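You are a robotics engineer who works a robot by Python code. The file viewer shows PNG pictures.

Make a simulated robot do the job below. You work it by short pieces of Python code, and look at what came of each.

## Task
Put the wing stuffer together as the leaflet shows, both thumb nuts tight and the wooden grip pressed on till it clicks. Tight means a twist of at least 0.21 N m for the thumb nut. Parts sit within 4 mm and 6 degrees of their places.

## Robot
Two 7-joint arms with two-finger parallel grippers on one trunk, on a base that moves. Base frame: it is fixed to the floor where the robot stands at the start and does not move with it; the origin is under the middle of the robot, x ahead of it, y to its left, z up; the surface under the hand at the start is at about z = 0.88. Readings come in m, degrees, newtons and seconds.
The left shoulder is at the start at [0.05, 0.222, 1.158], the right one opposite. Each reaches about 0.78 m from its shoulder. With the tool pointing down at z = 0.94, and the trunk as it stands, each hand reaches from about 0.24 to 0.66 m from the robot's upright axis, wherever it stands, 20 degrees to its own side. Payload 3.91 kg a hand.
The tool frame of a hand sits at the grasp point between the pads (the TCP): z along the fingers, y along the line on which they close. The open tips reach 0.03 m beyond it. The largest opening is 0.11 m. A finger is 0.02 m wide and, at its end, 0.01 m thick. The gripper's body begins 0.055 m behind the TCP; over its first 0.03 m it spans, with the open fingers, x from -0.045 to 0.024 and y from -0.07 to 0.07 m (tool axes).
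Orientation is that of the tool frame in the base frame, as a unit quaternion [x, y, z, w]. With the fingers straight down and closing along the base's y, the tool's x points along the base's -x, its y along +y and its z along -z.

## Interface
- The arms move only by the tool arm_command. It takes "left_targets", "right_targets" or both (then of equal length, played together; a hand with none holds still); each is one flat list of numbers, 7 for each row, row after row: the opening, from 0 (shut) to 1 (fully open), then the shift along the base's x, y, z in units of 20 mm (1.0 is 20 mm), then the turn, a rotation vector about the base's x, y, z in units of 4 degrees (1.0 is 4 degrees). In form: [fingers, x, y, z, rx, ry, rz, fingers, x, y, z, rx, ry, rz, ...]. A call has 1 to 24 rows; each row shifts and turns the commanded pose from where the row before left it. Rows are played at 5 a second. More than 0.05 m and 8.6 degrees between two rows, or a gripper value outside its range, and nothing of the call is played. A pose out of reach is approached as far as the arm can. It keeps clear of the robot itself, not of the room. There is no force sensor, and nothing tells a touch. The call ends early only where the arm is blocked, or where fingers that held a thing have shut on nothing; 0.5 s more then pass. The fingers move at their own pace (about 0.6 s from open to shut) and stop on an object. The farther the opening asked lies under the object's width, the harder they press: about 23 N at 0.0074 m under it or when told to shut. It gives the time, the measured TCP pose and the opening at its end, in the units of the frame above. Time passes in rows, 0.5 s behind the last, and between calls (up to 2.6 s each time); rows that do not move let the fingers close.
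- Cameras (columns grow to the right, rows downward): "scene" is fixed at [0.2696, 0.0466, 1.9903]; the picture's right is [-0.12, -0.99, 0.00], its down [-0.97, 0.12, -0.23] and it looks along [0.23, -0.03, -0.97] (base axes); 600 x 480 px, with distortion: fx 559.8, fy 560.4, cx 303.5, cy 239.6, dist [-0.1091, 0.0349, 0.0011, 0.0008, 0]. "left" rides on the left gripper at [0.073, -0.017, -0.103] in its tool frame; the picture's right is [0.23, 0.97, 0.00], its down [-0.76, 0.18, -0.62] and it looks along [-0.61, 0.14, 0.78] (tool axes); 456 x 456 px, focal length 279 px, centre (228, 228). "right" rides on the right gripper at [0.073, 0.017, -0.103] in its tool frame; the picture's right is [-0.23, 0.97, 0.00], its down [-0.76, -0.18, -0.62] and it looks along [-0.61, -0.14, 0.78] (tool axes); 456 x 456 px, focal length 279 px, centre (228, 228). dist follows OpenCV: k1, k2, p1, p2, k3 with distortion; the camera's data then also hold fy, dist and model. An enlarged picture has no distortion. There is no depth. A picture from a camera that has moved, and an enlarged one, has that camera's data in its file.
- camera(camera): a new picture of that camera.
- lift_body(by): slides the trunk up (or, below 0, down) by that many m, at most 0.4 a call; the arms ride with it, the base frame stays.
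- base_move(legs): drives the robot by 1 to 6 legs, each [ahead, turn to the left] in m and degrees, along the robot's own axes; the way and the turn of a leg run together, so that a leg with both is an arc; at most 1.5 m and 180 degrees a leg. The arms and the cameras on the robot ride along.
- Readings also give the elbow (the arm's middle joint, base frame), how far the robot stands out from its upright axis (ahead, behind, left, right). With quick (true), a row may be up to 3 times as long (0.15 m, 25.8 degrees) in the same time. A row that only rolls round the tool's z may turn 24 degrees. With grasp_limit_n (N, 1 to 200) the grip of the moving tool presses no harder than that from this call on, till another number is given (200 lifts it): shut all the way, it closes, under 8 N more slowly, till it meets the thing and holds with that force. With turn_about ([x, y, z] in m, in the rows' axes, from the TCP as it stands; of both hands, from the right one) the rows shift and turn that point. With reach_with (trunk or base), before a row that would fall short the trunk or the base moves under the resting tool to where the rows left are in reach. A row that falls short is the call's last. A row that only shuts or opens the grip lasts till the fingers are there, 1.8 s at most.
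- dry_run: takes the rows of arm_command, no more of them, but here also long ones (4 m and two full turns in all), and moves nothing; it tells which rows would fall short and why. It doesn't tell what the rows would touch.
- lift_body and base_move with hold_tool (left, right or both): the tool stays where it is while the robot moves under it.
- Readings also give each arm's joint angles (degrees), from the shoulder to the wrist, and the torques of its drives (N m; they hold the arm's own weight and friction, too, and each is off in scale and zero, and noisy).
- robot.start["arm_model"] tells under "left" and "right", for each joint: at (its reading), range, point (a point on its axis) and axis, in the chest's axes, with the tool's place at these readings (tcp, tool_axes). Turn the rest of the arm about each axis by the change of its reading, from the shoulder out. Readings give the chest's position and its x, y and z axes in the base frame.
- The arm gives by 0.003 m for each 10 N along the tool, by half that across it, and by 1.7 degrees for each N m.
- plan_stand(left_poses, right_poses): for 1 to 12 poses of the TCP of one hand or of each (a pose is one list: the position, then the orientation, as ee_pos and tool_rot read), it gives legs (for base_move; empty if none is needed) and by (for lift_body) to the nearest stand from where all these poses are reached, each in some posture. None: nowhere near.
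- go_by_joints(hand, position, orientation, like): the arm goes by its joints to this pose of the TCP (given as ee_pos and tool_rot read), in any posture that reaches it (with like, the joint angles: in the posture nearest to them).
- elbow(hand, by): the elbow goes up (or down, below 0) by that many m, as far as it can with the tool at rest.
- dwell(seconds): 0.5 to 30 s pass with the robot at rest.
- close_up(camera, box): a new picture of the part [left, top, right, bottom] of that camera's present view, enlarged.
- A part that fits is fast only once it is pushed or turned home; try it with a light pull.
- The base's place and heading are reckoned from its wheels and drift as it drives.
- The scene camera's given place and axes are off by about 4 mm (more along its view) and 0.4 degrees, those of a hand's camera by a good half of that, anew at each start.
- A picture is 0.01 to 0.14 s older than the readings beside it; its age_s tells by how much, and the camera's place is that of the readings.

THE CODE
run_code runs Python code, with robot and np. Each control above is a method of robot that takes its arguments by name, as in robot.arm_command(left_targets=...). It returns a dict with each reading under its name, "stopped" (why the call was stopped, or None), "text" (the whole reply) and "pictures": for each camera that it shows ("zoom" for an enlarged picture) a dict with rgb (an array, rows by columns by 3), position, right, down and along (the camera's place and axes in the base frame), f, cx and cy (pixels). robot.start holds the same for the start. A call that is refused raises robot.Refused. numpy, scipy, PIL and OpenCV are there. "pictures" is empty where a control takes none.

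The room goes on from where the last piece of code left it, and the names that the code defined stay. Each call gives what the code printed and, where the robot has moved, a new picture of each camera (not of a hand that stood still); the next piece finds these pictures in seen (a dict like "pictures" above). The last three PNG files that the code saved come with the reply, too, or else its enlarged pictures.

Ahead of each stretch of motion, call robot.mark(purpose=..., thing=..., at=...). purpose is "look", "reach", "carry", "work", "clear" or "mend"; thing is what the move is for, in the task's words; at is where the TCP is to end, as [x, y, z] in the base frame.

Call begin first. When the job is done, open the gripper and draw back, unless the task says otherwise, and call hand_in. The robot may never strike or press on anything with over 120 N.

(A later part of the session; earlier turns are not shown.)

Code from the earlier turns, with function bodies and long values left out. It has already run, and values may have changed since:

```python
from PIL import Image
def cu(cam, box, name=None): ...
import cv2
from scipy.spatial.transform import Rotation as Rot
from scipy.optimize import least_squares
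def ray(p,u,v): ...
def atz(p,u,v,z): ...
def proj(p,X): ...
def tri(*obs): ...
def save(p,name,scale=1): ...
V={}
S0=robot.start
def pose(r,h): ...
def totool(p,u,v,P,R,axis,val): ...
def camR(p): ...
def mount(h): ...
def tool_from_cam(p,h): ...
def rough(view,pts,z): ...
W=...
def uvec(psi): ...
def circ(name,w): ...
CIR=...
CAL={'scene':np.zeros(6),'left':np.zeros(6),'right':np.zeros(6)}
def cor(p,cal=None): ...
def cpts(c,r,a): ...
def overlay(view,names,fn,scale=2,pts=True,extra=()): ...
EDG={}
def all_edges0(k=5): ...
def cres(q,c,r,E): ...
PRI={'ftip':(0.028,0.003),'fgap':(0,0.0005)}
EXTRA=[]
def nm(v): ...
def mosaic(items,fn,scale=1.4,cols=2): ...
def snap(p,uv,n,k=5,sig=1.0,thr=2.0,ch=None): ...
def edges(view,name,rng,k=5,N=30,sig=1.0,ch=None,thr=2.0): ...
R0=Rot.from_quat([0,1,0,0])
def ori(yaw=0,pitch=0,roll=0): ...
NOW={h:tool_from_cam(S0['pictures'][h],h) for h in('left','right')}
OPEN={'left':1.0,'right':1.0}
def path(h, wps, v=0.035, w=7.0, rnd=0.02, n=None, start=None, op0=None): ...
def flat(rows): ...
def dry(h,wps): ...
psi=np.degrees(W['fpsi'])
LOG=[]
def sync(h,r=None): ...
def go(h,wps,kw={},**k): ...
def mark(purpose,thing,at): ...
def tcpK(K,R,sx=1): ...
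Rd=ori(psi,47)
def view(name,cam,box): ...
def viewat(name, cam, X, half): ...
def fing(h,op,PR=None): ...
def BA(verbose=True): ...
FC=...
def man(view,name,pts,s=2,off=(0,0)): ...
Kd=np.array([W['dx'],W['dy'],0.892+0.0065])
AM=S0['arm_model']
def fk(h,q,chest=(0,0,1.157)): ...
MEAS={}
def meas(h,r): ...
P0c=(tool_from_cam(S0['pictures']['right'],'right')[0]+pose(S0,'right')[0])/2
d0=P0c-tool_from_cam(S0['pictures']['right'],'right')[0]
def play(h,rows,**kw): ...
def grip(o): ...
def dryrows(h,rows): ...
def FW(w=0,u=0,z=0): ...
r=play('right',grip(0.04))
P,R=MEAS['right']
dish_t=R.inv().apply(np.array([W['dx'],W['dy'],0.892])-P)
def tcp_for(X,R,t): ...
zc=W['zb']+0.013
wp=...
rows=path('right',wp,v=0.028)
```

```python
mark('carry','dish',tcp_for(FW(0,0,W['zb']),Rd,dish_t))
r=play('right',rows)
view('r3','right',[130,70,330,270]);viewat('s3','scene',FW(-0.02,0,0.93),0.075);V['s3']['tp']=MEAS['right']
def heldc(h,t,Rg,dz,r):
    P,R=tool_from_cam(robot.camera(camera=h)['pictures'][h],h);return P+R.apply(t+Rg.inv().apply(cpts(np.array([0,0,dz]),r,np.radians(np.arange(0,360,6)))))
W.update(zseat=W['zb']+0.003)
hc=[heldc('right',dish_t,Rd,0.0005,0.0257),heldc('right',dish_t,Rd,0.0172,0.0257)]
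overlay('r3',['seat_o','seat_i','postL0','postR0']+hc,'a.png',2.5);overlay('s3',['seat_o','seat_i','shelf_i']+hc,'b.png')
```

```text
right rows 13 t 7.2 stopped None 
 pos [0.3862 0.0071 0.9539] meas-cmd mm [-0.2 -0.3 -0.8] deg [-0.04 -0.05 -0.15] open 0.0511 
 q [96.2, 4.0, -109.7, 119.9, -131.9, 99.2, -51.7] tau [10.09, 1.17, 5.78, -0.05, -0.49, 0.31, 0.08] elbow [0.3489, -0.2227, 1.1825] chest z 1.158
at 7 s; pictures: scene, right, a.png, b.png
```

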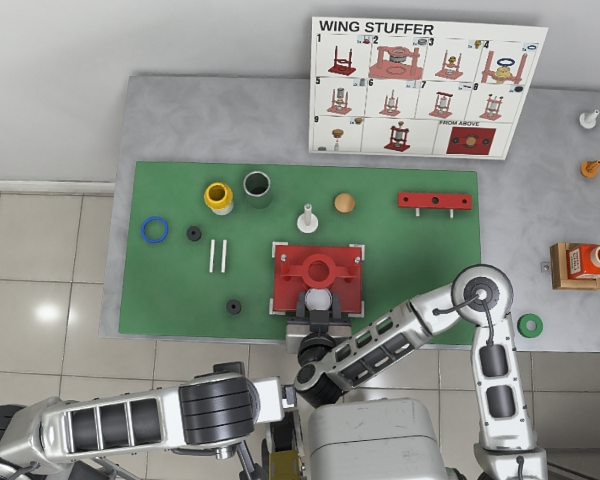

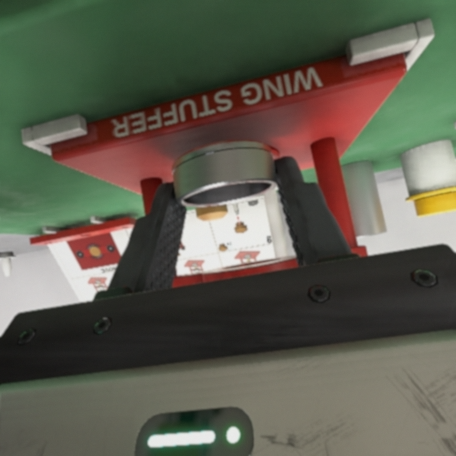

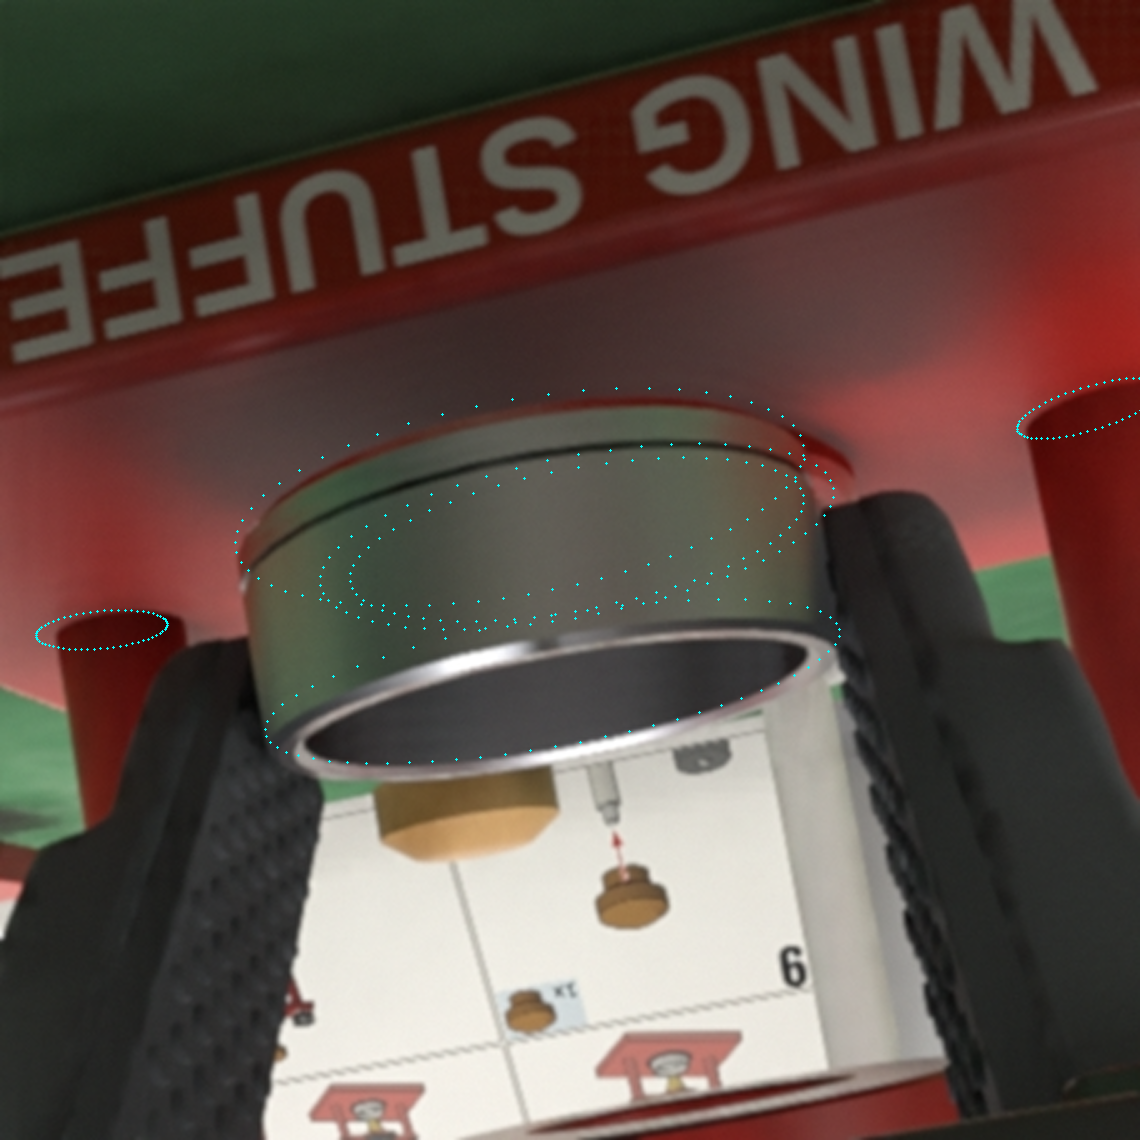

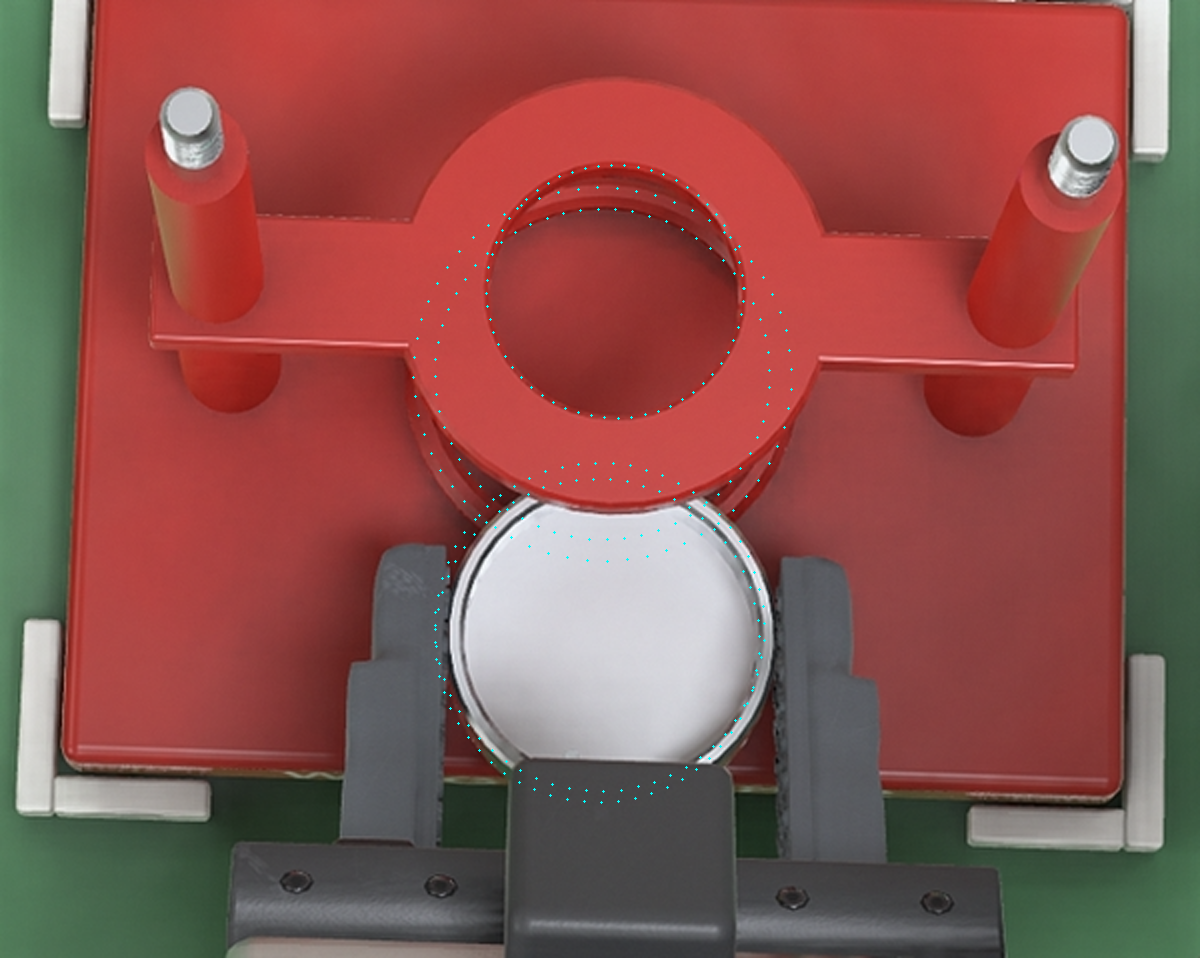

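```python
ST={};HELD={}
for c in CAL:
    for i in range(6): W['cal_%s%d'%(c,i)]=CAL[c][i];PRI['cal_%s%d'%(c,i)]=(0,(np.r_[.004,.004,.007,[np.radians(.4)]*3]*(1 if c=='scene' else .57))[i])
def g6(w,pre,n=6): return np.array([w[pre+str(i)] for i in range(n)])
def station(name,h,p=None,sp=0.0012,sr=0.2):
    p=p or robot.camera(camera=h)['pictures'][h];ST[name]=(h,)+tool_from_cam(p,h)
    for i in range(6): W['st_%s_%d'%(name,i)]=0.;PRI['st_%s_%d'%(name,i)]=(0,sp if i<3 else np.radians(sr))
def rv(v): return cv2.Rodrigues(np.asarray(v,float))[0]
def stpose(name,w=None):
    h,P,R=ST[name];d=g6(w or W,'st_%s_'%name);return P+d[:3],rv(d[3:])@R.as_matrix()
MNT={h:mount(h) for h in('left','right')}
def cor(p,w=None):
    w=w or W;c=g6(w,'cal_'+p['cam'])
    if p['cam']!='scene' and 'st' in p:
        P,R=stpose(p['st'],w);t,M=MNT[p['cam']];o=P+R@t;R=R@M
    else:
        if '_R' not in p: p['_R']=camR(p)
        o,R=np.array(p['position']),p['_R']
    R2=R@rv(c[3:]);return dict(position=o+R@c[:3],right=R2[:,0],down=R2[:,1],along=R2[:,2],R=R2,f=p['f'],cx=p['cx'],cy=p['cy'])
def pj(q,X):
    c=(np.atleast_2d(X)-q['position'])@q['R'];return np.c_[q['cx']+q['f']*c[:,0]/c[:,2],q['cy']+q['f']*c[:,1]/c[:,2]]
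def rays(q,E): return np.c_[(E[:,0]-q['cx'])/q['f'],(E[:,1]-q['cy'])/q['f'],np.ones(len(E))]@q['R'].T
def hold(name,t,Rg,sp=(.0015,.0004,.0015),sr=2.0):
    HELD[name]=Rg.inv().as_matrix()
    for i in range(6): k='h_%s%d'%(name,i);W[k]=float(t[i]) if i<3 else 0.;PRI[k]=(W[k],sp[i] if i<3 else np.radians(sr))
def heldpose(name,st,w=None):
    w=w or W;P,R=stpose(st,w);d=g6(w,'h_'+name);return P+R@d[:3],R@HELD[name]@rv(d[3:])
val=lambda w,a:w[a] if isinstance(a,str) else a
HC={}   # held circles: name -> (part, dz, r[, lateral offset])
I3=np.eye(3)
def geom(name,v,w=None):
    w=w or W
    if name[0]=='|': name=name[1:]
    if name in HC:
        d=HC[name];c,M=heldpose(d[0],V[v]['st'],w);return c+M@np.r_[d[3] if len(d)>3 else (0,0),val(w,d[1])],val(w,d[2]),M
    c,r=circ(name,w);return c,r,I3
def cp(c,r,M,a): return c+r*(np.outer(np.cos(a),M[:,0])+np.outer(np.sin(a),M[:,1]))
def gres(q,name,c,r,M,E):
    o=q['position'];D=rays(q,E);n=M[:,2]
    if name[0]=='|':   # cylinder outline
        N=np.cross(D,n);N/=np.linalg.norm(N,axis=1)[:,None];return (np.abs(N@(c-o))-r)*q['f']/((c-o)@q['along'])
    X=(o+D*(((c-o)@n)/(D@n))[:,None]-c)@M;a=np.arctan2(X[:,1],X[:,0])
    for it in range(3):
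        uv=pj(q,cp(c,r,M,a));t=(pj(q,cp(c,r,M,a+1e-3))-uv)/1e-3;n2=(t**2).sum(1)
        if it<2: a=a+np.clip(((E-uv)*t).sum(1)/n2,-.2,.2)
    return ((E-uv)[:,0]*t[:,1]-(E-uv)[:,1]*t[:,0])/np.sqrt(n2)
def sil(q,c,r,M,zs,side):
    d=(q['position']-c)@M;a=np.arctan2(d[1],d[0])+side*np.arccos(min(1,r/np.hypot(d[0],d[1])));return cp(c,r,M,np.array([a]))+np.outer(zs,M[:,2])
def edges(view,name,rng,k=5,N=30,sig=1.0,ch=None,thr=2.0,sides=(-1,1)):
    p=V[view];q=cor(p);c,r,M=geom(name,view)
    if name[0]=='|':
        zs=np.linspace(*rng,N//2);X=np.vstack([sil(q,c,r,M,zs,s) for s in sides]);uv=pj(q,X);t=pj(q,X+M[:,2]*1e-4)-uv
    else:
        d=(c-q['position'])@M;a0=np.arctan2(d[1],d[0])
        if not isinstance(rng,list): rng=[rng]
        a=np.concatenate([a0+np.radians(np.linspace(x,y,max(4,N//len(rng)))) for x,y in rng]);uv=pj(q,cp(c,r,M,a));t=pj(q,cp(c,r,M,a+1e-3))-uv
    t/=np.linalg.norm(t,axis=1)[:,None];EDG[(view,name)]=snap(p,uv,np.c_[t[:,1],-t[:,0]],k,sig,thr,ch)
def overlay(view,names,fn,scale=2,pts=True):
    p=V[view];q=cor(p);im=cv2.resize(p['rgb'],None,fx=scale,fy=scale,interpolation=cv2.INTER_CUBIC).copy()
    def dots(U,col):
        for u,v in U:
            if abs(u)<5000 and abs(v)<5000: cv2.circle(im,(int(round((u+.5)*scale-.5)),int(round((v+.5)*scale-.5))),1,col,-1)
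    for n in names:
        if isinstance(n,str):
            c,r,M=geom(n,view)
            X=np.vstack([sil(q,c,r,M,np.linspace(-.04,.04,33),s) for s in(-1,1)]) if n[0]=='|' else cp(c,r,M,np.radians(np.arange(0,360,5 if r>0.012 else 12)))
        else: X=n
        dots(pj(q,X),(0,255,255))
    for (vw,n),E in EDG.items():
        if vw==view and pts: dots(E,(255,0,255))
    Image.fromarray(im).save(fn)
def fit(free=None,views=None,show=()):
    keys=[k for k in W if free is None or any(k==f or (f[-1]=='*' and k.startswith(f[:-1])) for f in free)];x0=np.array([W[k] for k in keys]);cache={}
    use=lambda v:views is None or v in views or V[v].get('st') in views
    def f(x,det=False):
        w=dict(W);w.update(zip(keys,x));res={};Q={}
        def q(v):
            if v not in Q: Q[v]=cor(V[v],w)
            return Q[v]
        for (v,nm_),E in EDG.items():
            if len(E)<2 or not use(v): continue
            c,r,M=geom(nm_,v,w);k=(v,nm_,c.tobytes(),r,M.tobytes(),q(v)['position'].tobytes(),q(v)['R'].tobytes())
            if k not in cache:
                sc=V[v]['f']/np.linalg.norm(c-q(v)['position'])*1e-3;cache[k]=gres(q(v),nm_,c,r,M,E)/np.hypot(0.5,0.1*sc)*min(1,np.sqrt(8/len(E)))
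            res[(v,nm_)]=cache[k]
        for i,(v,uv,sx,sy,ho) in enumerate(FC):
            if not use(v): continue
            P,R=stpose(V[v]['st'],w);res[('fc',v,i)]=(pj(q(v),P+R@[sx*w['fhw'],sy*(ho+w['fgap']),w['ftip']])[0]-uv)/(1.2 if V[v]['cam']=='scene' else V[v]['f']/400)
        for i,g in enumerate(EXTRA): res[('x',i)]=np.atleast_1d(g(w,q))
        if det: return res
        return np.concatenate(list(res.values())+[(x-x0)/0.03,[(w[k]-PRI[k][0])/PRI[k][1] for k in keys if k in PRI]])
    s=least_squares(f,x0,loss='soft_l1',x_scale=1e-3,max_nfev=20);W.update(zip(keys,s.x));sd=dict(zip(keys,np.sqrt(np.diag(np.linalg.inv(s.jac.T@s.jac)))))
    if show is None: return
    print(' '.join('%s=%.4f(%.1f)'%(k,W[k],sd[k]*1e3) for k in keys if (show is True and sd[k]<0.02 and k[:2] not in('st','h_') and k[:3]!='cal') or (show is not True and k in show)))
    for pre in sorted({k[:-1] for k in keys if k[:3] in('cal','st_') or k[:2]=='h_'}): d=g6(W,pre);print(pre,(d[:3]*1e3).round(1),np.degrees(d[3:]).round(2),'sd',np.array([sd.get(pre+str(i),0)*1e3 for i in range(3)]).round(1))
    print({k:round(float(np.sqrt(np.mean(v**2))),1) for k,v in f(s.x,True).items() if np.sqrt(np.mean(v**2))>1.0})
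station('L0','left',V['l_ring']);station('R0','right',V['r_bar']);station('R1','right',V['r1_dish']);station('R2','right',V['r2']);station('R3','right',V['r3'])
for k in V:
    s={'l_':'L0','r_':'R0','r1':'R1','s1':'R1','r2':'R2','r3':'R3','s3':'R3'}.get(k[:2])
    if s: V[k]['st']=s
def vw(name,st,cam,*a):
    (view if len(a)==1 else viewat)(name,cam,*a);V[name]['st']=st
EDG.pop(('r2','h0'));EDG.pop(('r2','dish_t'))
man('r2','h0',[(466,596),(485,585),(510,580),(535,579),(545,583)]);man('r2','dish_o',[(240,505),(300,468),(400,437),(500,420),(600,415),(670,421)]);man('r2','dish_0',[(250,305),(330,267),(430,240),(530,233),(610,244)])
hold('dish',dish_t,Rd)
HC.update(Hd0=('dish',0.0005,'dro'),Hdo=('dish',0.0172,'dro'),Hdt=('dish',0.018,0.025))
man('r3','Hdo',[(275,725),(350,677),(450,644),(550,625),(650,617),(750,619),(820,631)],2.5)
man('r3','Hd0',[(260,513),(330,465),(420,429),(520,406),(620,398),(720,406),(780,428)],2.5)
man('r3','Hdt',[(340,777),(420,779),(520,768),(620,748),(720,721),(800,690)],2.5)
man('s3','Hdo',[(449,630),(461,570),(493,520),(461,693),(490,740),(773,630),(761,570),(729,520),(761,693),(732,740)])
man('r3','postR0',[(60,632),(80,619),(120,611),(160,611),(183,619)],2.5);man('r3','|postR0',[(60,660),(70,740),(80,815),(186,630),(188,642)],2.5)
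man('r3','postL0',[(1032,420),(1060,400),(1100,386),(1135,379)],2.5);man('r3','|postL0',[(1036,460),(1075,590),(1125,760)],2.5)
FC+=[('s3',(222.5,272.5),-1,1,.0256),('s3',(391,279),-1,-1,.0256)]
vw('r3b','R3','right',[300,110,456,266]);vw('r3c','R3','right',[20,160,170,310])
fit(['st_R3_*','h_dish*'],['R3'],None)
edges('r3','Hdo',(115,245),3);edges('s3','Hdo',[(40,130),(230,320)],2);edges('r3b','postL0',(100,260),4,14);edges('r3b','|postL0',(0.003,0.016),4,14)
fit(None,None,True)
c,M=heldpose('dish','R3');print('dish bottom',c,'axis',M[:,2])
mosaic([nm('r3'),nm('s3'),('r3b',['postL0','hold_0','noz_o','noz_f','bar_o','bar_0']),('r3c',['hL','hR','h0','postR0'])],'a.png',1.6)
```

```text
zm=0.8944(1.4) fx=0.4462(0.9) fy=-0.0020(0.7) fpsi=-0.1569(2.2) fa=0.0598(0.2) zb=0.9085(1.3) zs=0.9856(1.2) zs0=0.9786(1.2) rs_i=0.0193(0.1) rs_o=0.0326(0.1) zt=1.1082(1.2) rt=0.0031(0.0) dx=0.4840(1.0) dy=-0.2380(0.8) dz=0.9109(1.2) dro=0.0256(0.1) nx=0.6249(1.3) ny=0.1715(1.1) nz=0.9655(1.2) nri=0.0159(0.1) nrh=0.0238(0.1) gx=0.5874(1.3) gy=0.3131(1.4) gz=0.8978(1.4) gro=0.0279(0.1) gri=0.0216(0.1) bx=0.6295(1.2) by=0.0926(1.0) bz=0.9773(1.2) bri=0.0220(0.1) px=0.5596(1.1) py=0.0034(0.8) pz=0.9084(1.3) pr=0.0210(0.1) pzt=1.0280(1.3) prt=0.0034(0.1) kx=0.5881(1.1) ky=-0.0748(0.8) kz=0.9192(1.2) kr=0.0200(0.1) kr1=0.0122(0.2) cx=0.5737(1.1) cy=-0.2588(0.9) cpsi=-0.1569(2.3) cz=0.9101(1.3) cr0=0.0074(0.1) cr1=0.0048(0.0) ax=0.5666(1.2) ay=0.2321(1.2) az=0.9091(1.3) ar=0.0042(0.0) ex=0.4112(1.0) ey=0.1668(1.0) rp0=0.0079(0.1) ftip=0.0298(1.2) fhw=0.0095(0.1) fgap=0.0006(0.2) pz0=0.8940(1.3) hz0=0.8937(1.3) dzt=0.9116(1.3) drt=0.0254(0.9) kz0=0.8920(1.3) dz0=0.8940(1.3)
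cal_left [ 0.7 -1.5  6.1] [0.1  0.01 0.01] sd [0.5 0.8 1.1]
cal_right [ 0.7 -1.8  1.2] [ 0.08 -0.11  0.22] sd [0.4 0.8 0.9]
cal_scene [-1.8  0.9  3.3] [0.17 0.04 0.05] sd [0.9 1.  2.8]
h_dish [12.6 -0.1 34.8] [ 0.5  -0.75  0.  ] sd [0.2 0.2 1.2]
st_L0_ [ 0.3 -0.2 -1.4] [-0.01  0.04 -0.03] sd [0.9 0.9 1.2]
st_R0_ [-0.3  0.1 -1. ] [ 0.08 -0.07  0.02] sd [0.8 0.7 0.9]
st_R1_ [0.2 0.6 0.4] [ 0.1   0.02 -0.04] sd [0.8 0.8 0.8]
st_R2_ [1.1 0.4 1.2] [-0.24 -0.09 -0.17] sd [1.  0.8 0.9]
st_R3_ [-1.7 -1.4  0.6] [0.15 0.12 0.08] sd [0.9 0.7 0.8]
{('l_frame', 'shelf_i'): 1.2, ('r1_k', 'knob0'): 1.9, ('r2', 'dish_o'): 2.0, ('r2', 'dish_0'): 1.7, ('r3', 'Hdo'): 2.1, ('r3', 'Hd0'): 1.6, ('r3', 'Hdt'): 1.4, ('r3', 'postL0'): 1.0, ('r3', '|postL0'): 12.3, ('fc', 's1', 9): 1.0}
dish bottom [0.4019 0.0031 0.9212] axis [-0.0117 -0.0104  0.9999]
at 7 s; pictures: a.png
```

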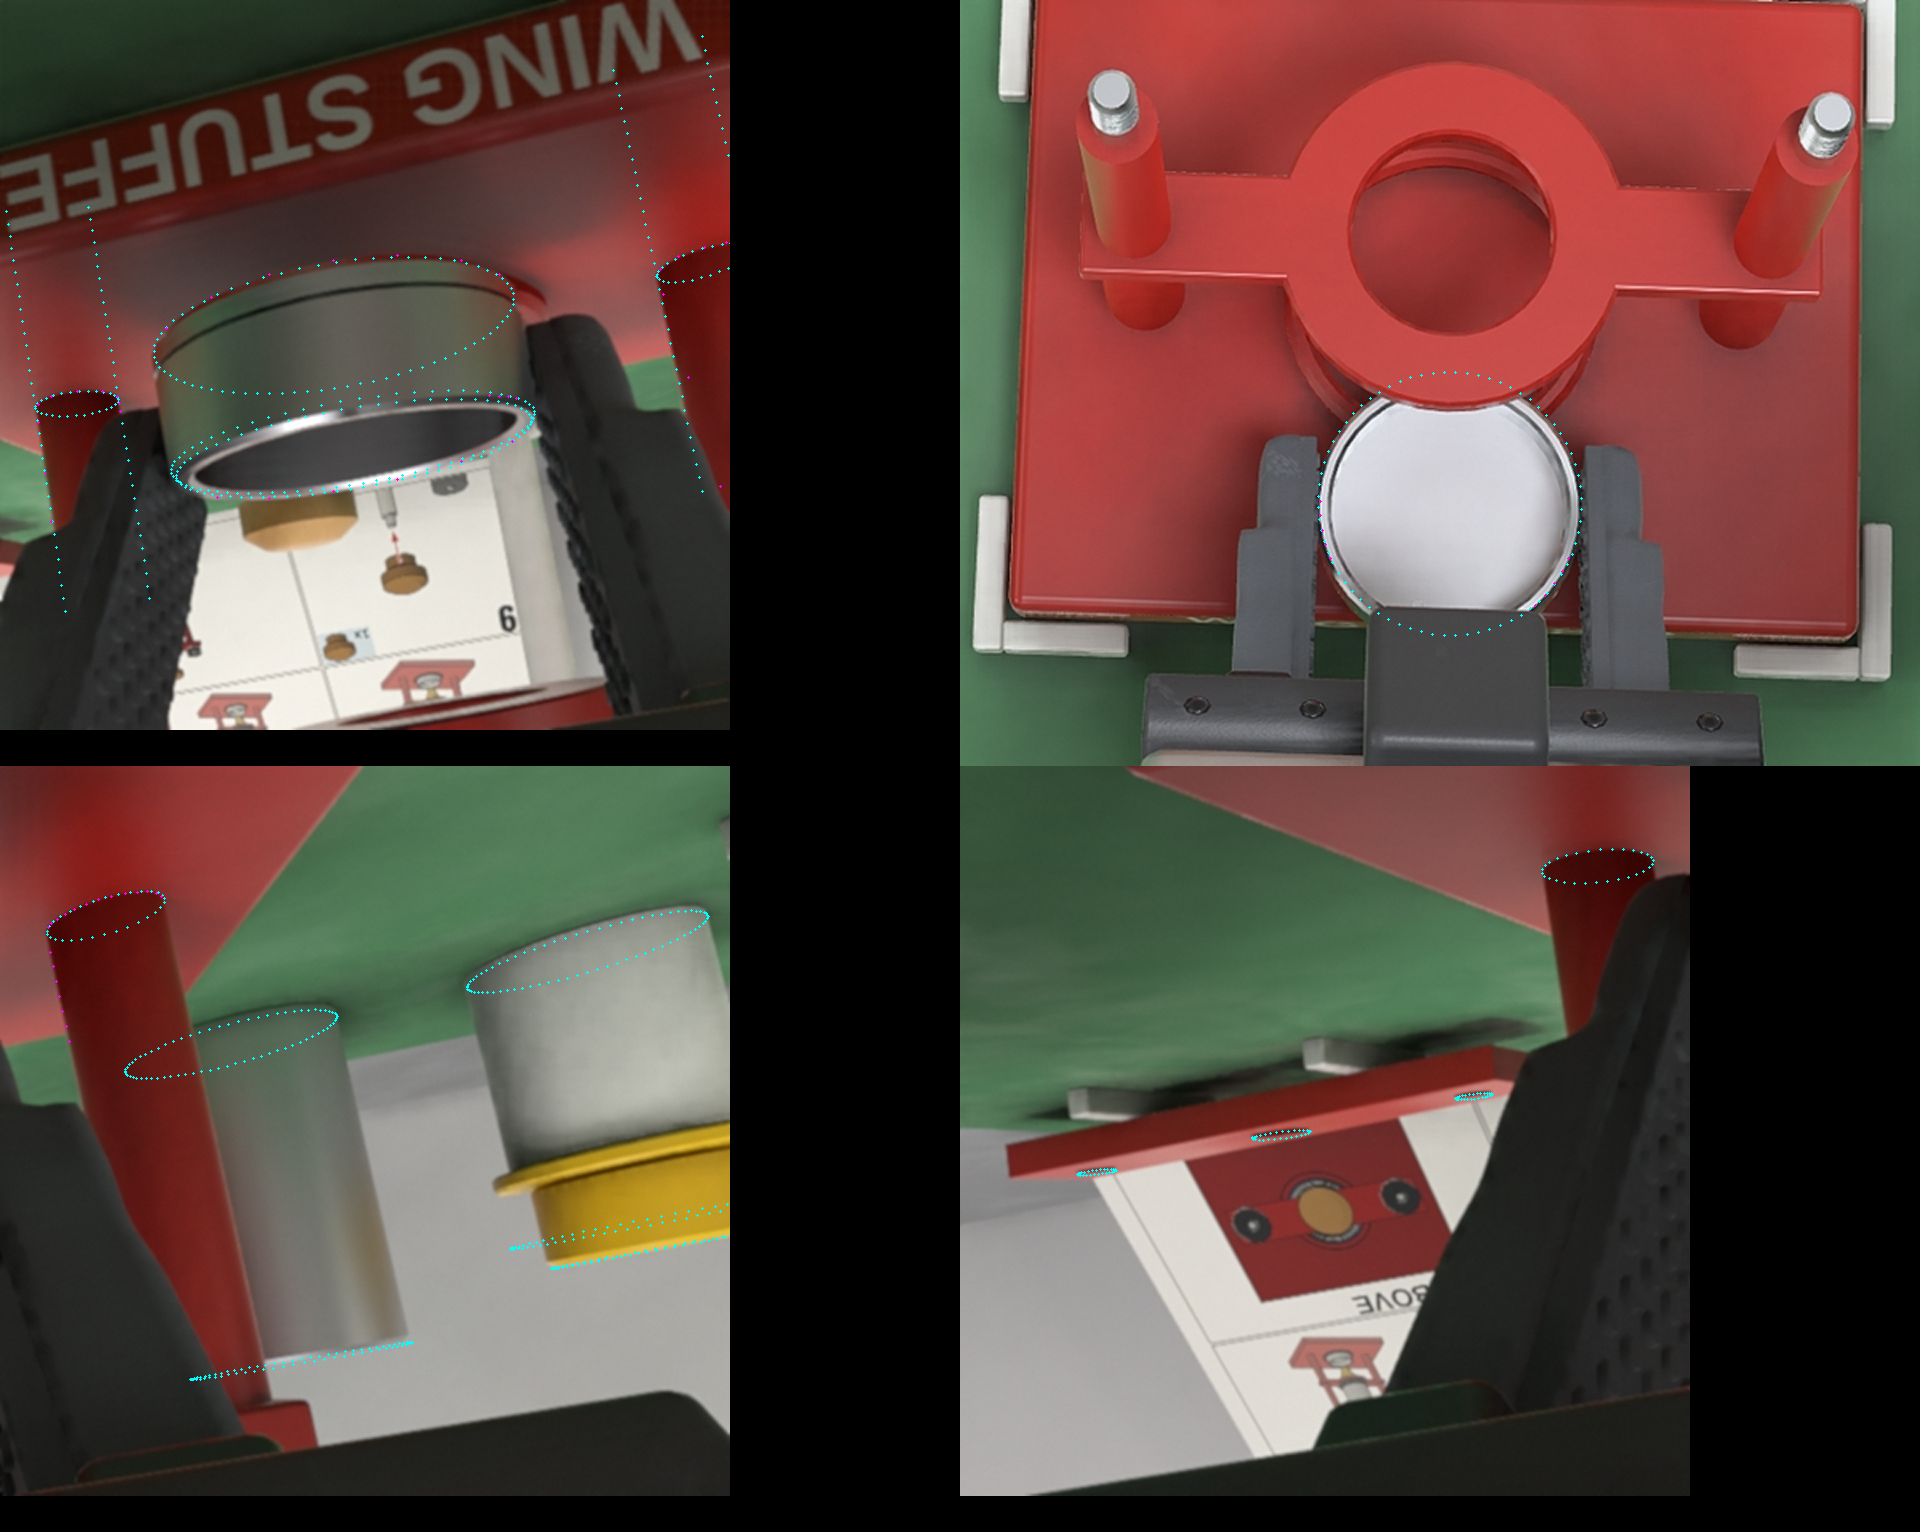

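```python
EDG.pop(('r3','|postL0'))
W.update(Hdz=0.0178,Hdzt=0.019);HC.update(Hdo=('dish','Hdz','dro'),Hdt=('dish','Hdzt',0.0247),Hd0=('dish',0.0,'dro'))
edges('r3b','hold_0',(110,250),6,14)
fit(None,None,['fx','fy','zb','zm','kz0','hz0','pz0','dz0','dz','dzt','Hdz','Hdzt','ftip'])
c,M=heldpose('dish','R3');print('dish bottom',c,'axis',M[:,2])
W.update(zseat=W['zb']+0.004,rseat_o=0.0305,rseat_i=0.028,rseat_i0=0.027,rseat_o0=0.0315)
CIR['seat_i0']=('f','zb','rseat_i0');CIR['seat_o0']=('f','zb','rseat_o0')
def crop(v,names,box,fn,s=4):
    overlay(v,names,'/tmp/_t.bmp',s,False);Image.open('/tmp/_t.bmp').crop([b*s for b in box]).save(fn)
crop('l_base',['seat_o','seat_i','seat_i0','seat_o0'],[190,230,400,440],'a.png',5)
crop('s_frame',['seat_o','seat_i','seat_i0','seat_o0'],[180,130,400,350],'b.png',5)
```

```text
zm=0.8938(1.3) fx=0.4464(0.9) fy=-0.0017(0.7) zb=0.9082(1.2) dz=0.9104(1.2) ftip=0.0299(1.1) pz0=0.8936(1.2) hz0=0.8931(1.2) dzt=0.9112(1.2) kz0=0.8915(1.2) dz0=0.8935(1.2) Hdz=0.0175(0.2) Hdzt=0.0182(0.4)
cal_left [ 0.7 -1.5  5.7] [0.1 0.  0. ] sd [0.5 0.8 1. ]
cal_right [ 0.6 -2.   0.7] [ 0.   -0.09  0.25] sd [0.4 0.8 0.9]
cal_scene [-2.2  0.6  0.4] [0.17 0.04 0.05] sd [0.9 1.  2.6]
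h_dish [12.5 -0.3 35. ] [-0.07 -0.12 -0.  ] sd [0.3 0.2 1.1]
st_L0_ [ 0.   0.5 -0.6] [-0.    0.05 -0.02] sd [0.9 0.9 1. ]
st_R0_ [-0.4  0.  -0.7] [0.07 0.01 0.02] sd [0.8 0.7 0.8]
st_R1_ [0.5 0.2 0.2] [ 0.09  0.06 -0.05] sd [0.9 0.7 0.7]
st_R2_ [ 1.4 -0.   0.9] [-0.22 -0.06 -0.19] sd [1.1 0.8 0.8]
st_R3_ [-2.  -1.1  0.3] [ 0.12 -0.08  0.11] sd [0.9 0.7 0.7]
{('l_frame', 'shelf_i'): 1.1, ('r1_k', 'knob0'): 1.9, ('r2', 'dish_o'): 2.1, ('r2', 'dish_0'): 1.7, ('r3', 'postL0'): 1.1, ('fc', 's1', 9): 1.1}
dish bottom [0.4019 0.0032 0.9209] axis [-0.0043 -0.      1.    ]
at 7 s; pictures: a.png, b.png
```

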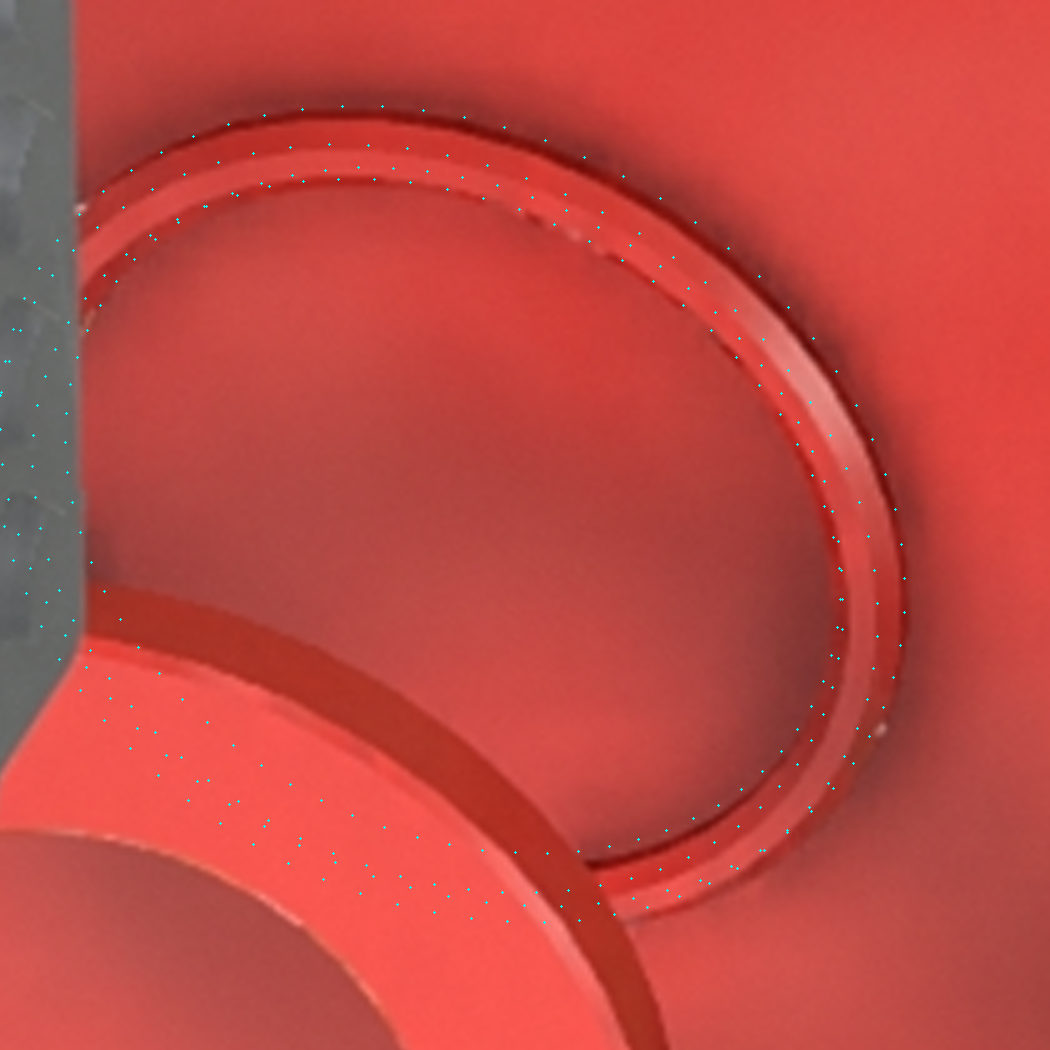

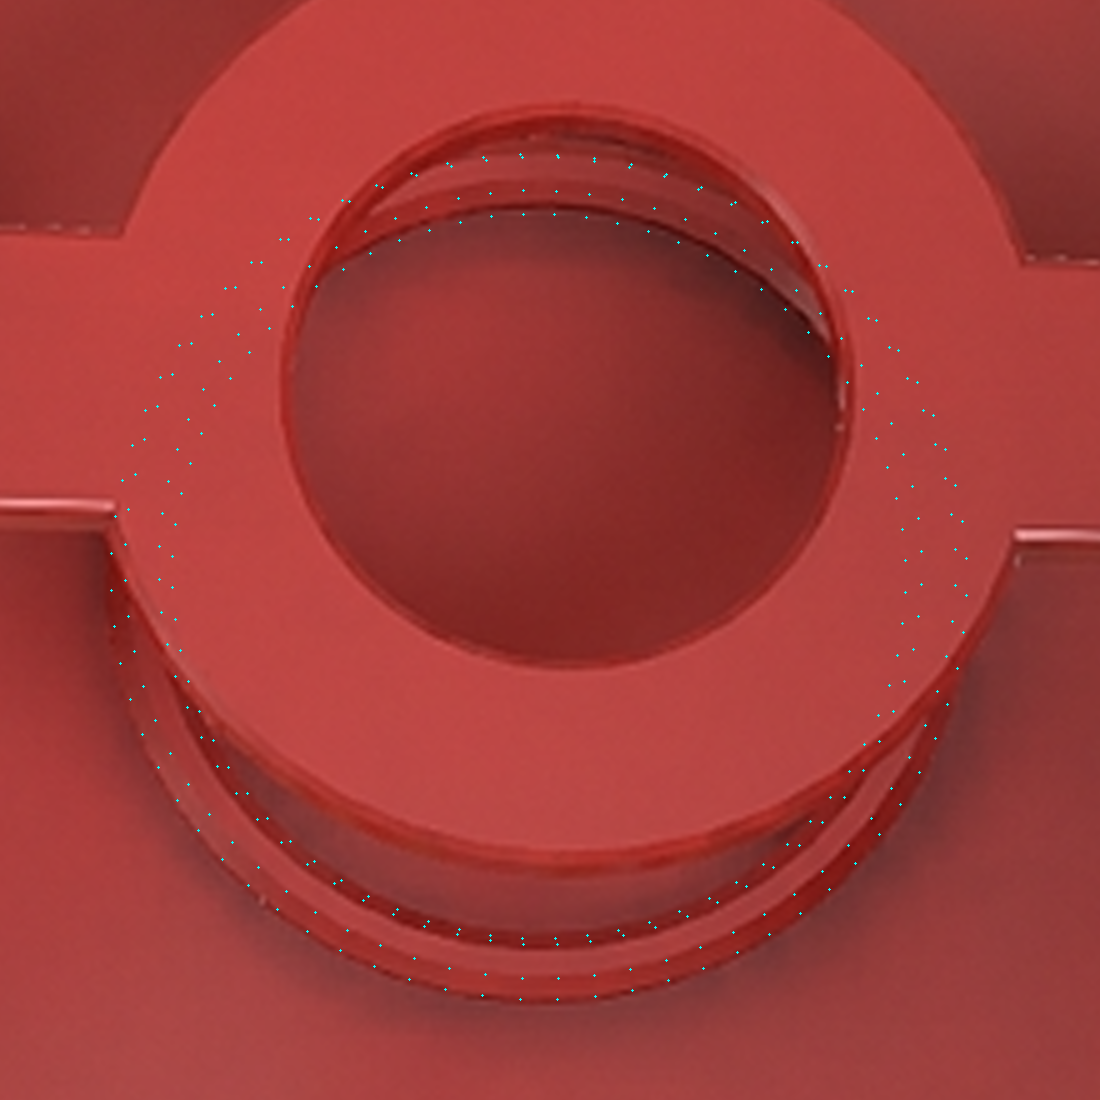

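```python
c,M=heldpose('dish','R3');off=NOW['right'][0]-c
r=go('right',[(FW(0,0,W['zb']+0.010)+off,None,None),(FW(0,0,W['zb']+0.001)+off,None,None)],v=0.011,rnd=0.004)
station('R4','right');vw('r4','R4','right',[110,50,350,290]);vw('s4','R4','scene',FW(-0.005,0,0.93),0.06)
for i in range(6): W['st_R4_%d'%i]=W['st_R3_%d'%i]
overlay('r4',['seat_o','postL0','postR0','Hdo'],'a.png',2.5);overlay('s4',['seat_o','Hdo'],'b.png')
print(heldpose('dish','R4')[0],FW(0,0,W['zb']))
```

```text
right rows 7 t 8.9 stopped None 
 pos [0.4313 0.0018 0.9424] meas-cmd mm [ 0.4 -0.6 -0.6] deg [ 0.04 -0.14 -0.01] open 0.0511 
 q [95.9, 6.8, -112.2, 113.1, -134.8, 91.6, -57.3] tau [10.53, -0.08, 5.9, -0.63, -0.38, 0.24, 0.12] elbow [0.3455, -0.2386, 1.1829] chest z 1.158
[ 0.4462 -0.0012  0.9092] [ 0.4464 -0.0017  0.9082]
at 9 s; pictures: scene, right, a.png, b.png
```

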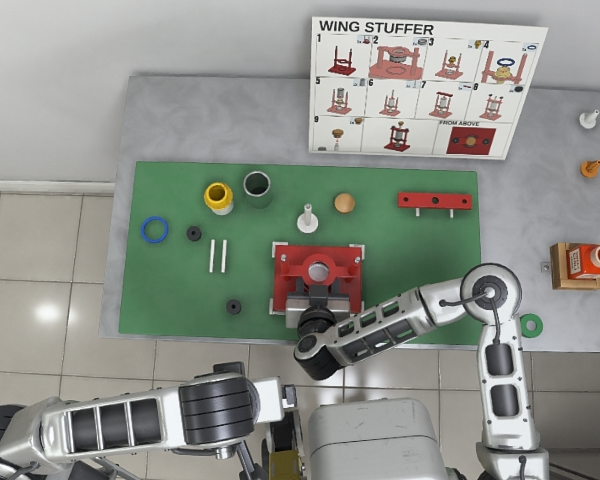

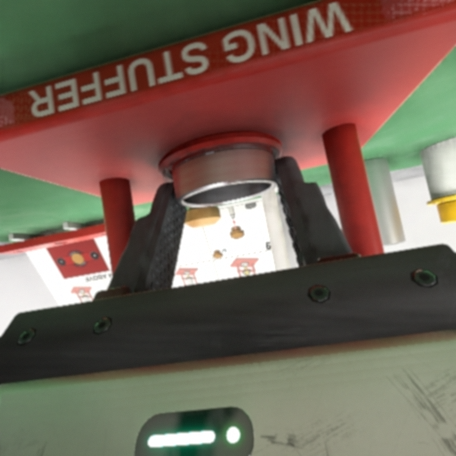

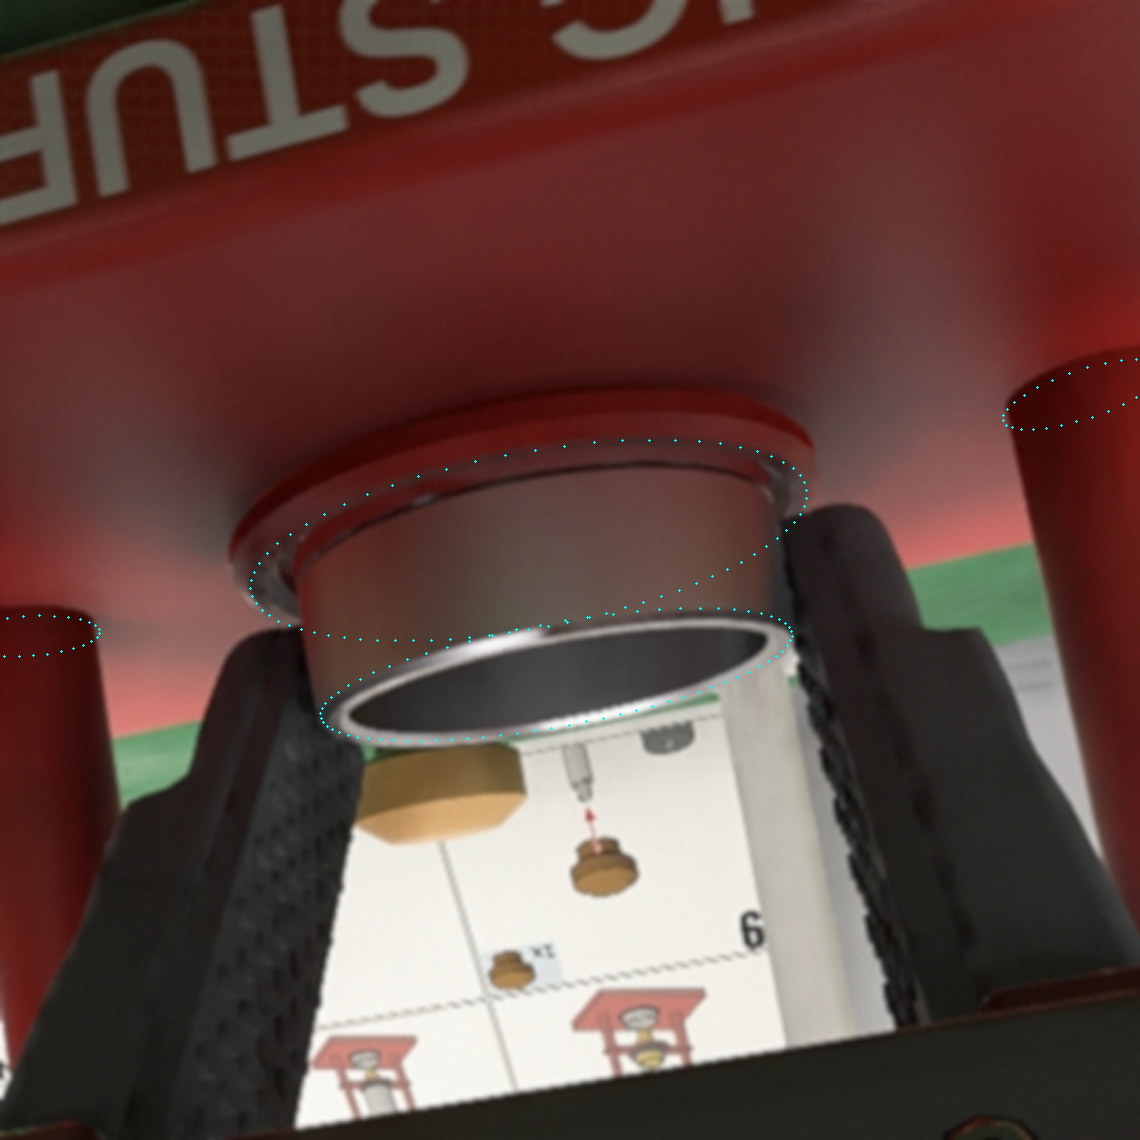

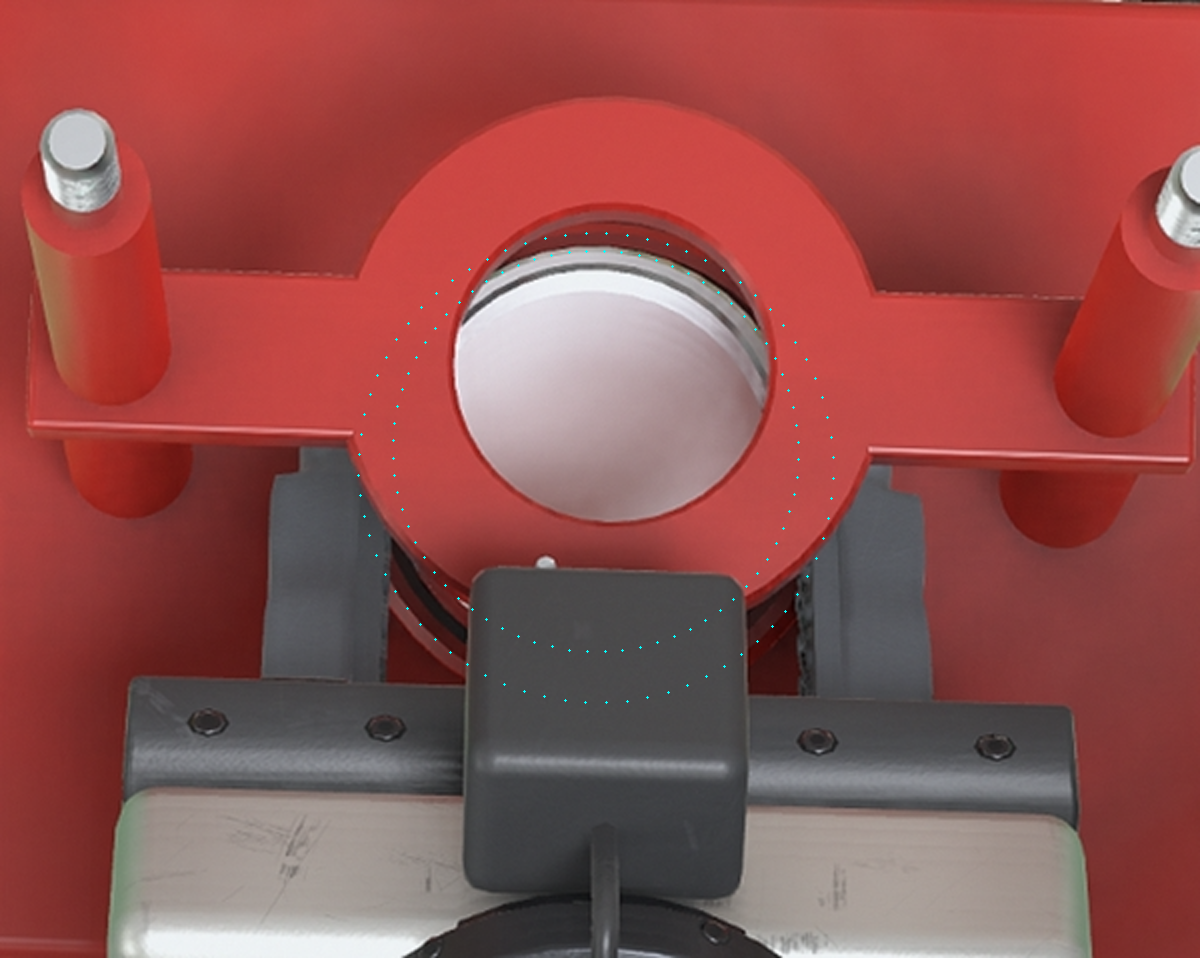

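```python
def rel(o,d=(0,0,0),rot=(0,0,0)): return np.r_[o/0.11,np.array(d)/0.02,np.array(rot)/4]
r=play('right',[rel(0.04,(-0.0002,0,-0.0019))])
park=np.array([0.38,-0.21,1.07])
mark('clear','dish',park)
P=NOW['right'][0];b=FW(-1,0,0)-FW(0,0,0)
rows=np.vstack([grip(0.066),path('right',[(P+b*0.062+[0,0,0.022],None,None),(P+b*0.07+[0,-0.07,0.06],ori(psi,38),None),(park,ori(psi,20),0.05)],op0=0.6,v=0.03)])
dryrows('right',rows)
r=play('right',rows)
vw('s5','R4','scene',FW(-0.005,0,0.93),0.06);save(V['s5'],'a.png')
```

```text
right rows 1 t 9.2 stopped None 
 pos [0.4316 0.0016 0.9426] meas-cmd mm [ 0.9 -0.8  1.5] deg [-0.02 -0.56 -0.02] open 0.0511 
 q [95.8, 6.6, -112.3, 113.2, -135.2, 91.9, -57.0] tau [9.1, -0.21, 5.04, 0.08, 0.17, -0.12, 0.06] elbow [0.3474, -0.2374, 1.1812] chest z 1.1581
dry: every row is in reach
right rows 14 t 12.7 stopped None 
 pos [ 0.3792 -0.2097  1.0699] meas-cmd mm [-0.8  0.3 -0.1] deg [ 0.11 -0.04  0.21] open 0.0503 
 q [113.4, 59.1, -94.9, 130.7, -90.7, 90.1, -100.1] tau [8.08, -1.54, 5.93, -2.24, -0.07, -0.24, 0.01] elbow [0.205, -0.4634, 1.2218] chest z 1.1576
at 13 s; pictures: scene, right, a.png
```

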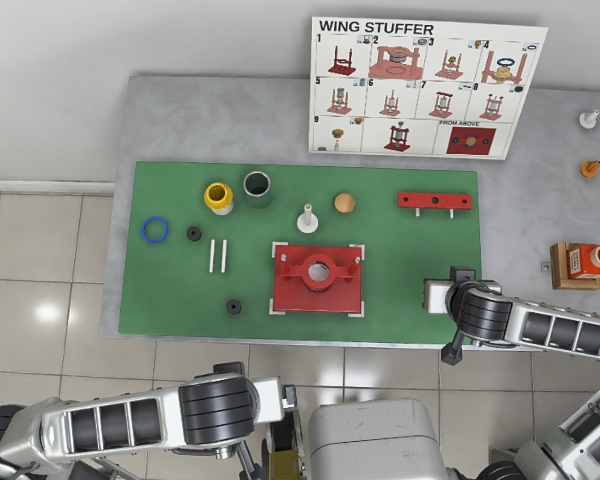

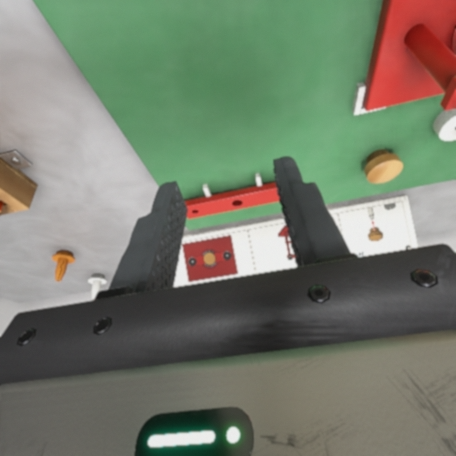

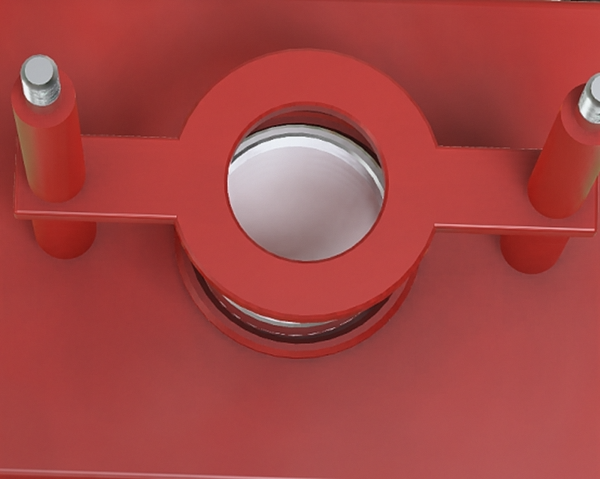

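```python
def zat(v,uv,xy,r=0,s=1,off=(0,0)):
    # height at which a pixel's ray passes the near side (r>0) or the axis (r=0) of an upright cylinder
    q=cor(V[v]);d=rays(q,(np.array([uv],float)-off+.5)/s-.5)[0];o=q['position'];a=d[:2]@d[:2];b=d[:2]@(np.array(xy)-o[:2]);t=b/a;m=np.linalg.norm(o[:2]+t*d[:2]-xy)
    if r>m: t-=np.sqrt((r*r-m*m)/a)
    return round(o[2]+t*d[2],4),round(m,4)
n_xy=(W['nx'],W['ny'])
for uv in [(494,1186),(495,1191),(510,1170),(532,1192),(548,1260),(555,1266)]: print(uv,zat('r3b',uv,n_xy,0,1.6,(0,766)))
print(zat('r3b',(408,1334),(W['bx'],W['by']),0,1.6,(0,766)),zat('r3b',(404,1340),(W['bx'],W['by']),0,1.6,(0,766)))
Rn=ori(psi,42)
Kn=np.array([W['nx'],W['ny'],0.951])
dry('left',[(tcpK(Kn+[-0.035,0,0.045],Rn),Rn),(tcpK(Kn,Rn),None),(tcpK(Kn+[0,0,0.065],Rn),None),(tcpK(FW(-0.055,0.125,1.05),Rn),None),(tcpK(FW(-0.06,0.0,1.05),Rn),None),(tcpK(FW(0,0,0.99),Rn),None)])
rows=path('left',[(tcpK(Kn+[-0.035,0,0.045],Rn),Rn,0.064)],v=0.04);dryrows('left',rows)
```

```text
(494, 1186) (np.float64(0.944), np.float64(0.0277))
(495, 1191) (np.float64(0.9453), np.float64(0.0277))
(510, 1170) (np.float64(0.941), np.float64(0.0237))
(532, 1192) (np.float64(0.9474), np.float64(0.0204))
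(548, 1260) (np.float64(0.9643), np.float64(0.0204))
(555, 1266) (np.float64(0.966), np.float64(0.0193))
(np.float64(0.9761), np.float64(0.0256)) (np.float64(0.9774), np.float64(0.0245))
left every row is in reach
dry: every row is in reach
at 13 s; pictures: scene
```

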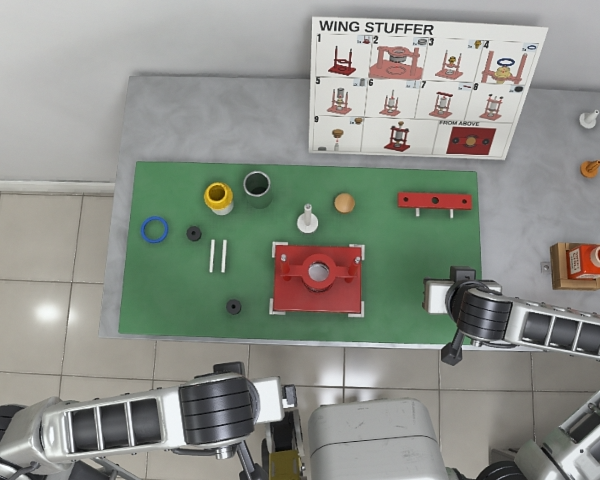

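```python
mark('reach','nozzle',tcpK(Kn,Rn))
r=play('left',rows)
W.update(nro=0.0204,nzc=0.9645,nrt=0.0193,nzt=0.966,nzf=0.9453,nzf0=0.944,nrf=0.0277,bzc=0.9761,nzb=0.946)
CIR.update(noz_o=('n','nzc','nro'),noz_t=('n','nzt','nrt'),noz_f0=('n','nzf0','nrf'),bar_o=('b','bzc','bro'),noz_b=('n','nzb','nro'))
station('L1','left');vw('l1','L1','left',[W['nx'],W['ny'],0.94],0.055);vw('l1b','L1','left',[W['bx'],W['by'],0.94],0.06);vw('sl1','L1','scene',[W['nx']-0.02,W['ny']-0.02,0.97],0.07)
vw('l1f','L1','left',[140,130,320,310])
def fing(st,op):
    P,R=stpose(st);L=[]
    for sy in(-1,1):
        for t in np.linspace(-1,1,7): L.append([t*W['fhw'],sy*(op/2+W['fgap']),W['ftip']])
        for sx in(-1,1):
            for t in np.linspace(0,0.03,8): L.append([sx*W['fhw'],sy*(op/2+W['fgap']),W['ftip']-t])
    return P+np.array(L)@R.T
F=fing('L1',r['left_opening'])
mosaic([('l1',['noz_o','noz_i','noz_f','hold_0']),('l1b',['bar_o','bar_i','bar_0']),('sl1',[F,'noz_i']),('l1f',[F])],'a.png',1.6)
```

```text
left rows 12 t 15.6 stopped None 
 pos [0.5778 0.1757 1.0244] meas-cmd mm [-0.3  1.3 -0.3] deg [-0.09 -0.07 -0.15] open 0.063 
 q [101.7, 44.6, -104.1, 100.9, -118.1, 56.1, -121.1] tau [12.68, -1.6, 6.24, -0.52, -0.72, -0.25, 0.06] elbow [0.271, 0.417, 1.2007] chest z 1.1585
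at 16 s; pictures: scene, left, a.png
```

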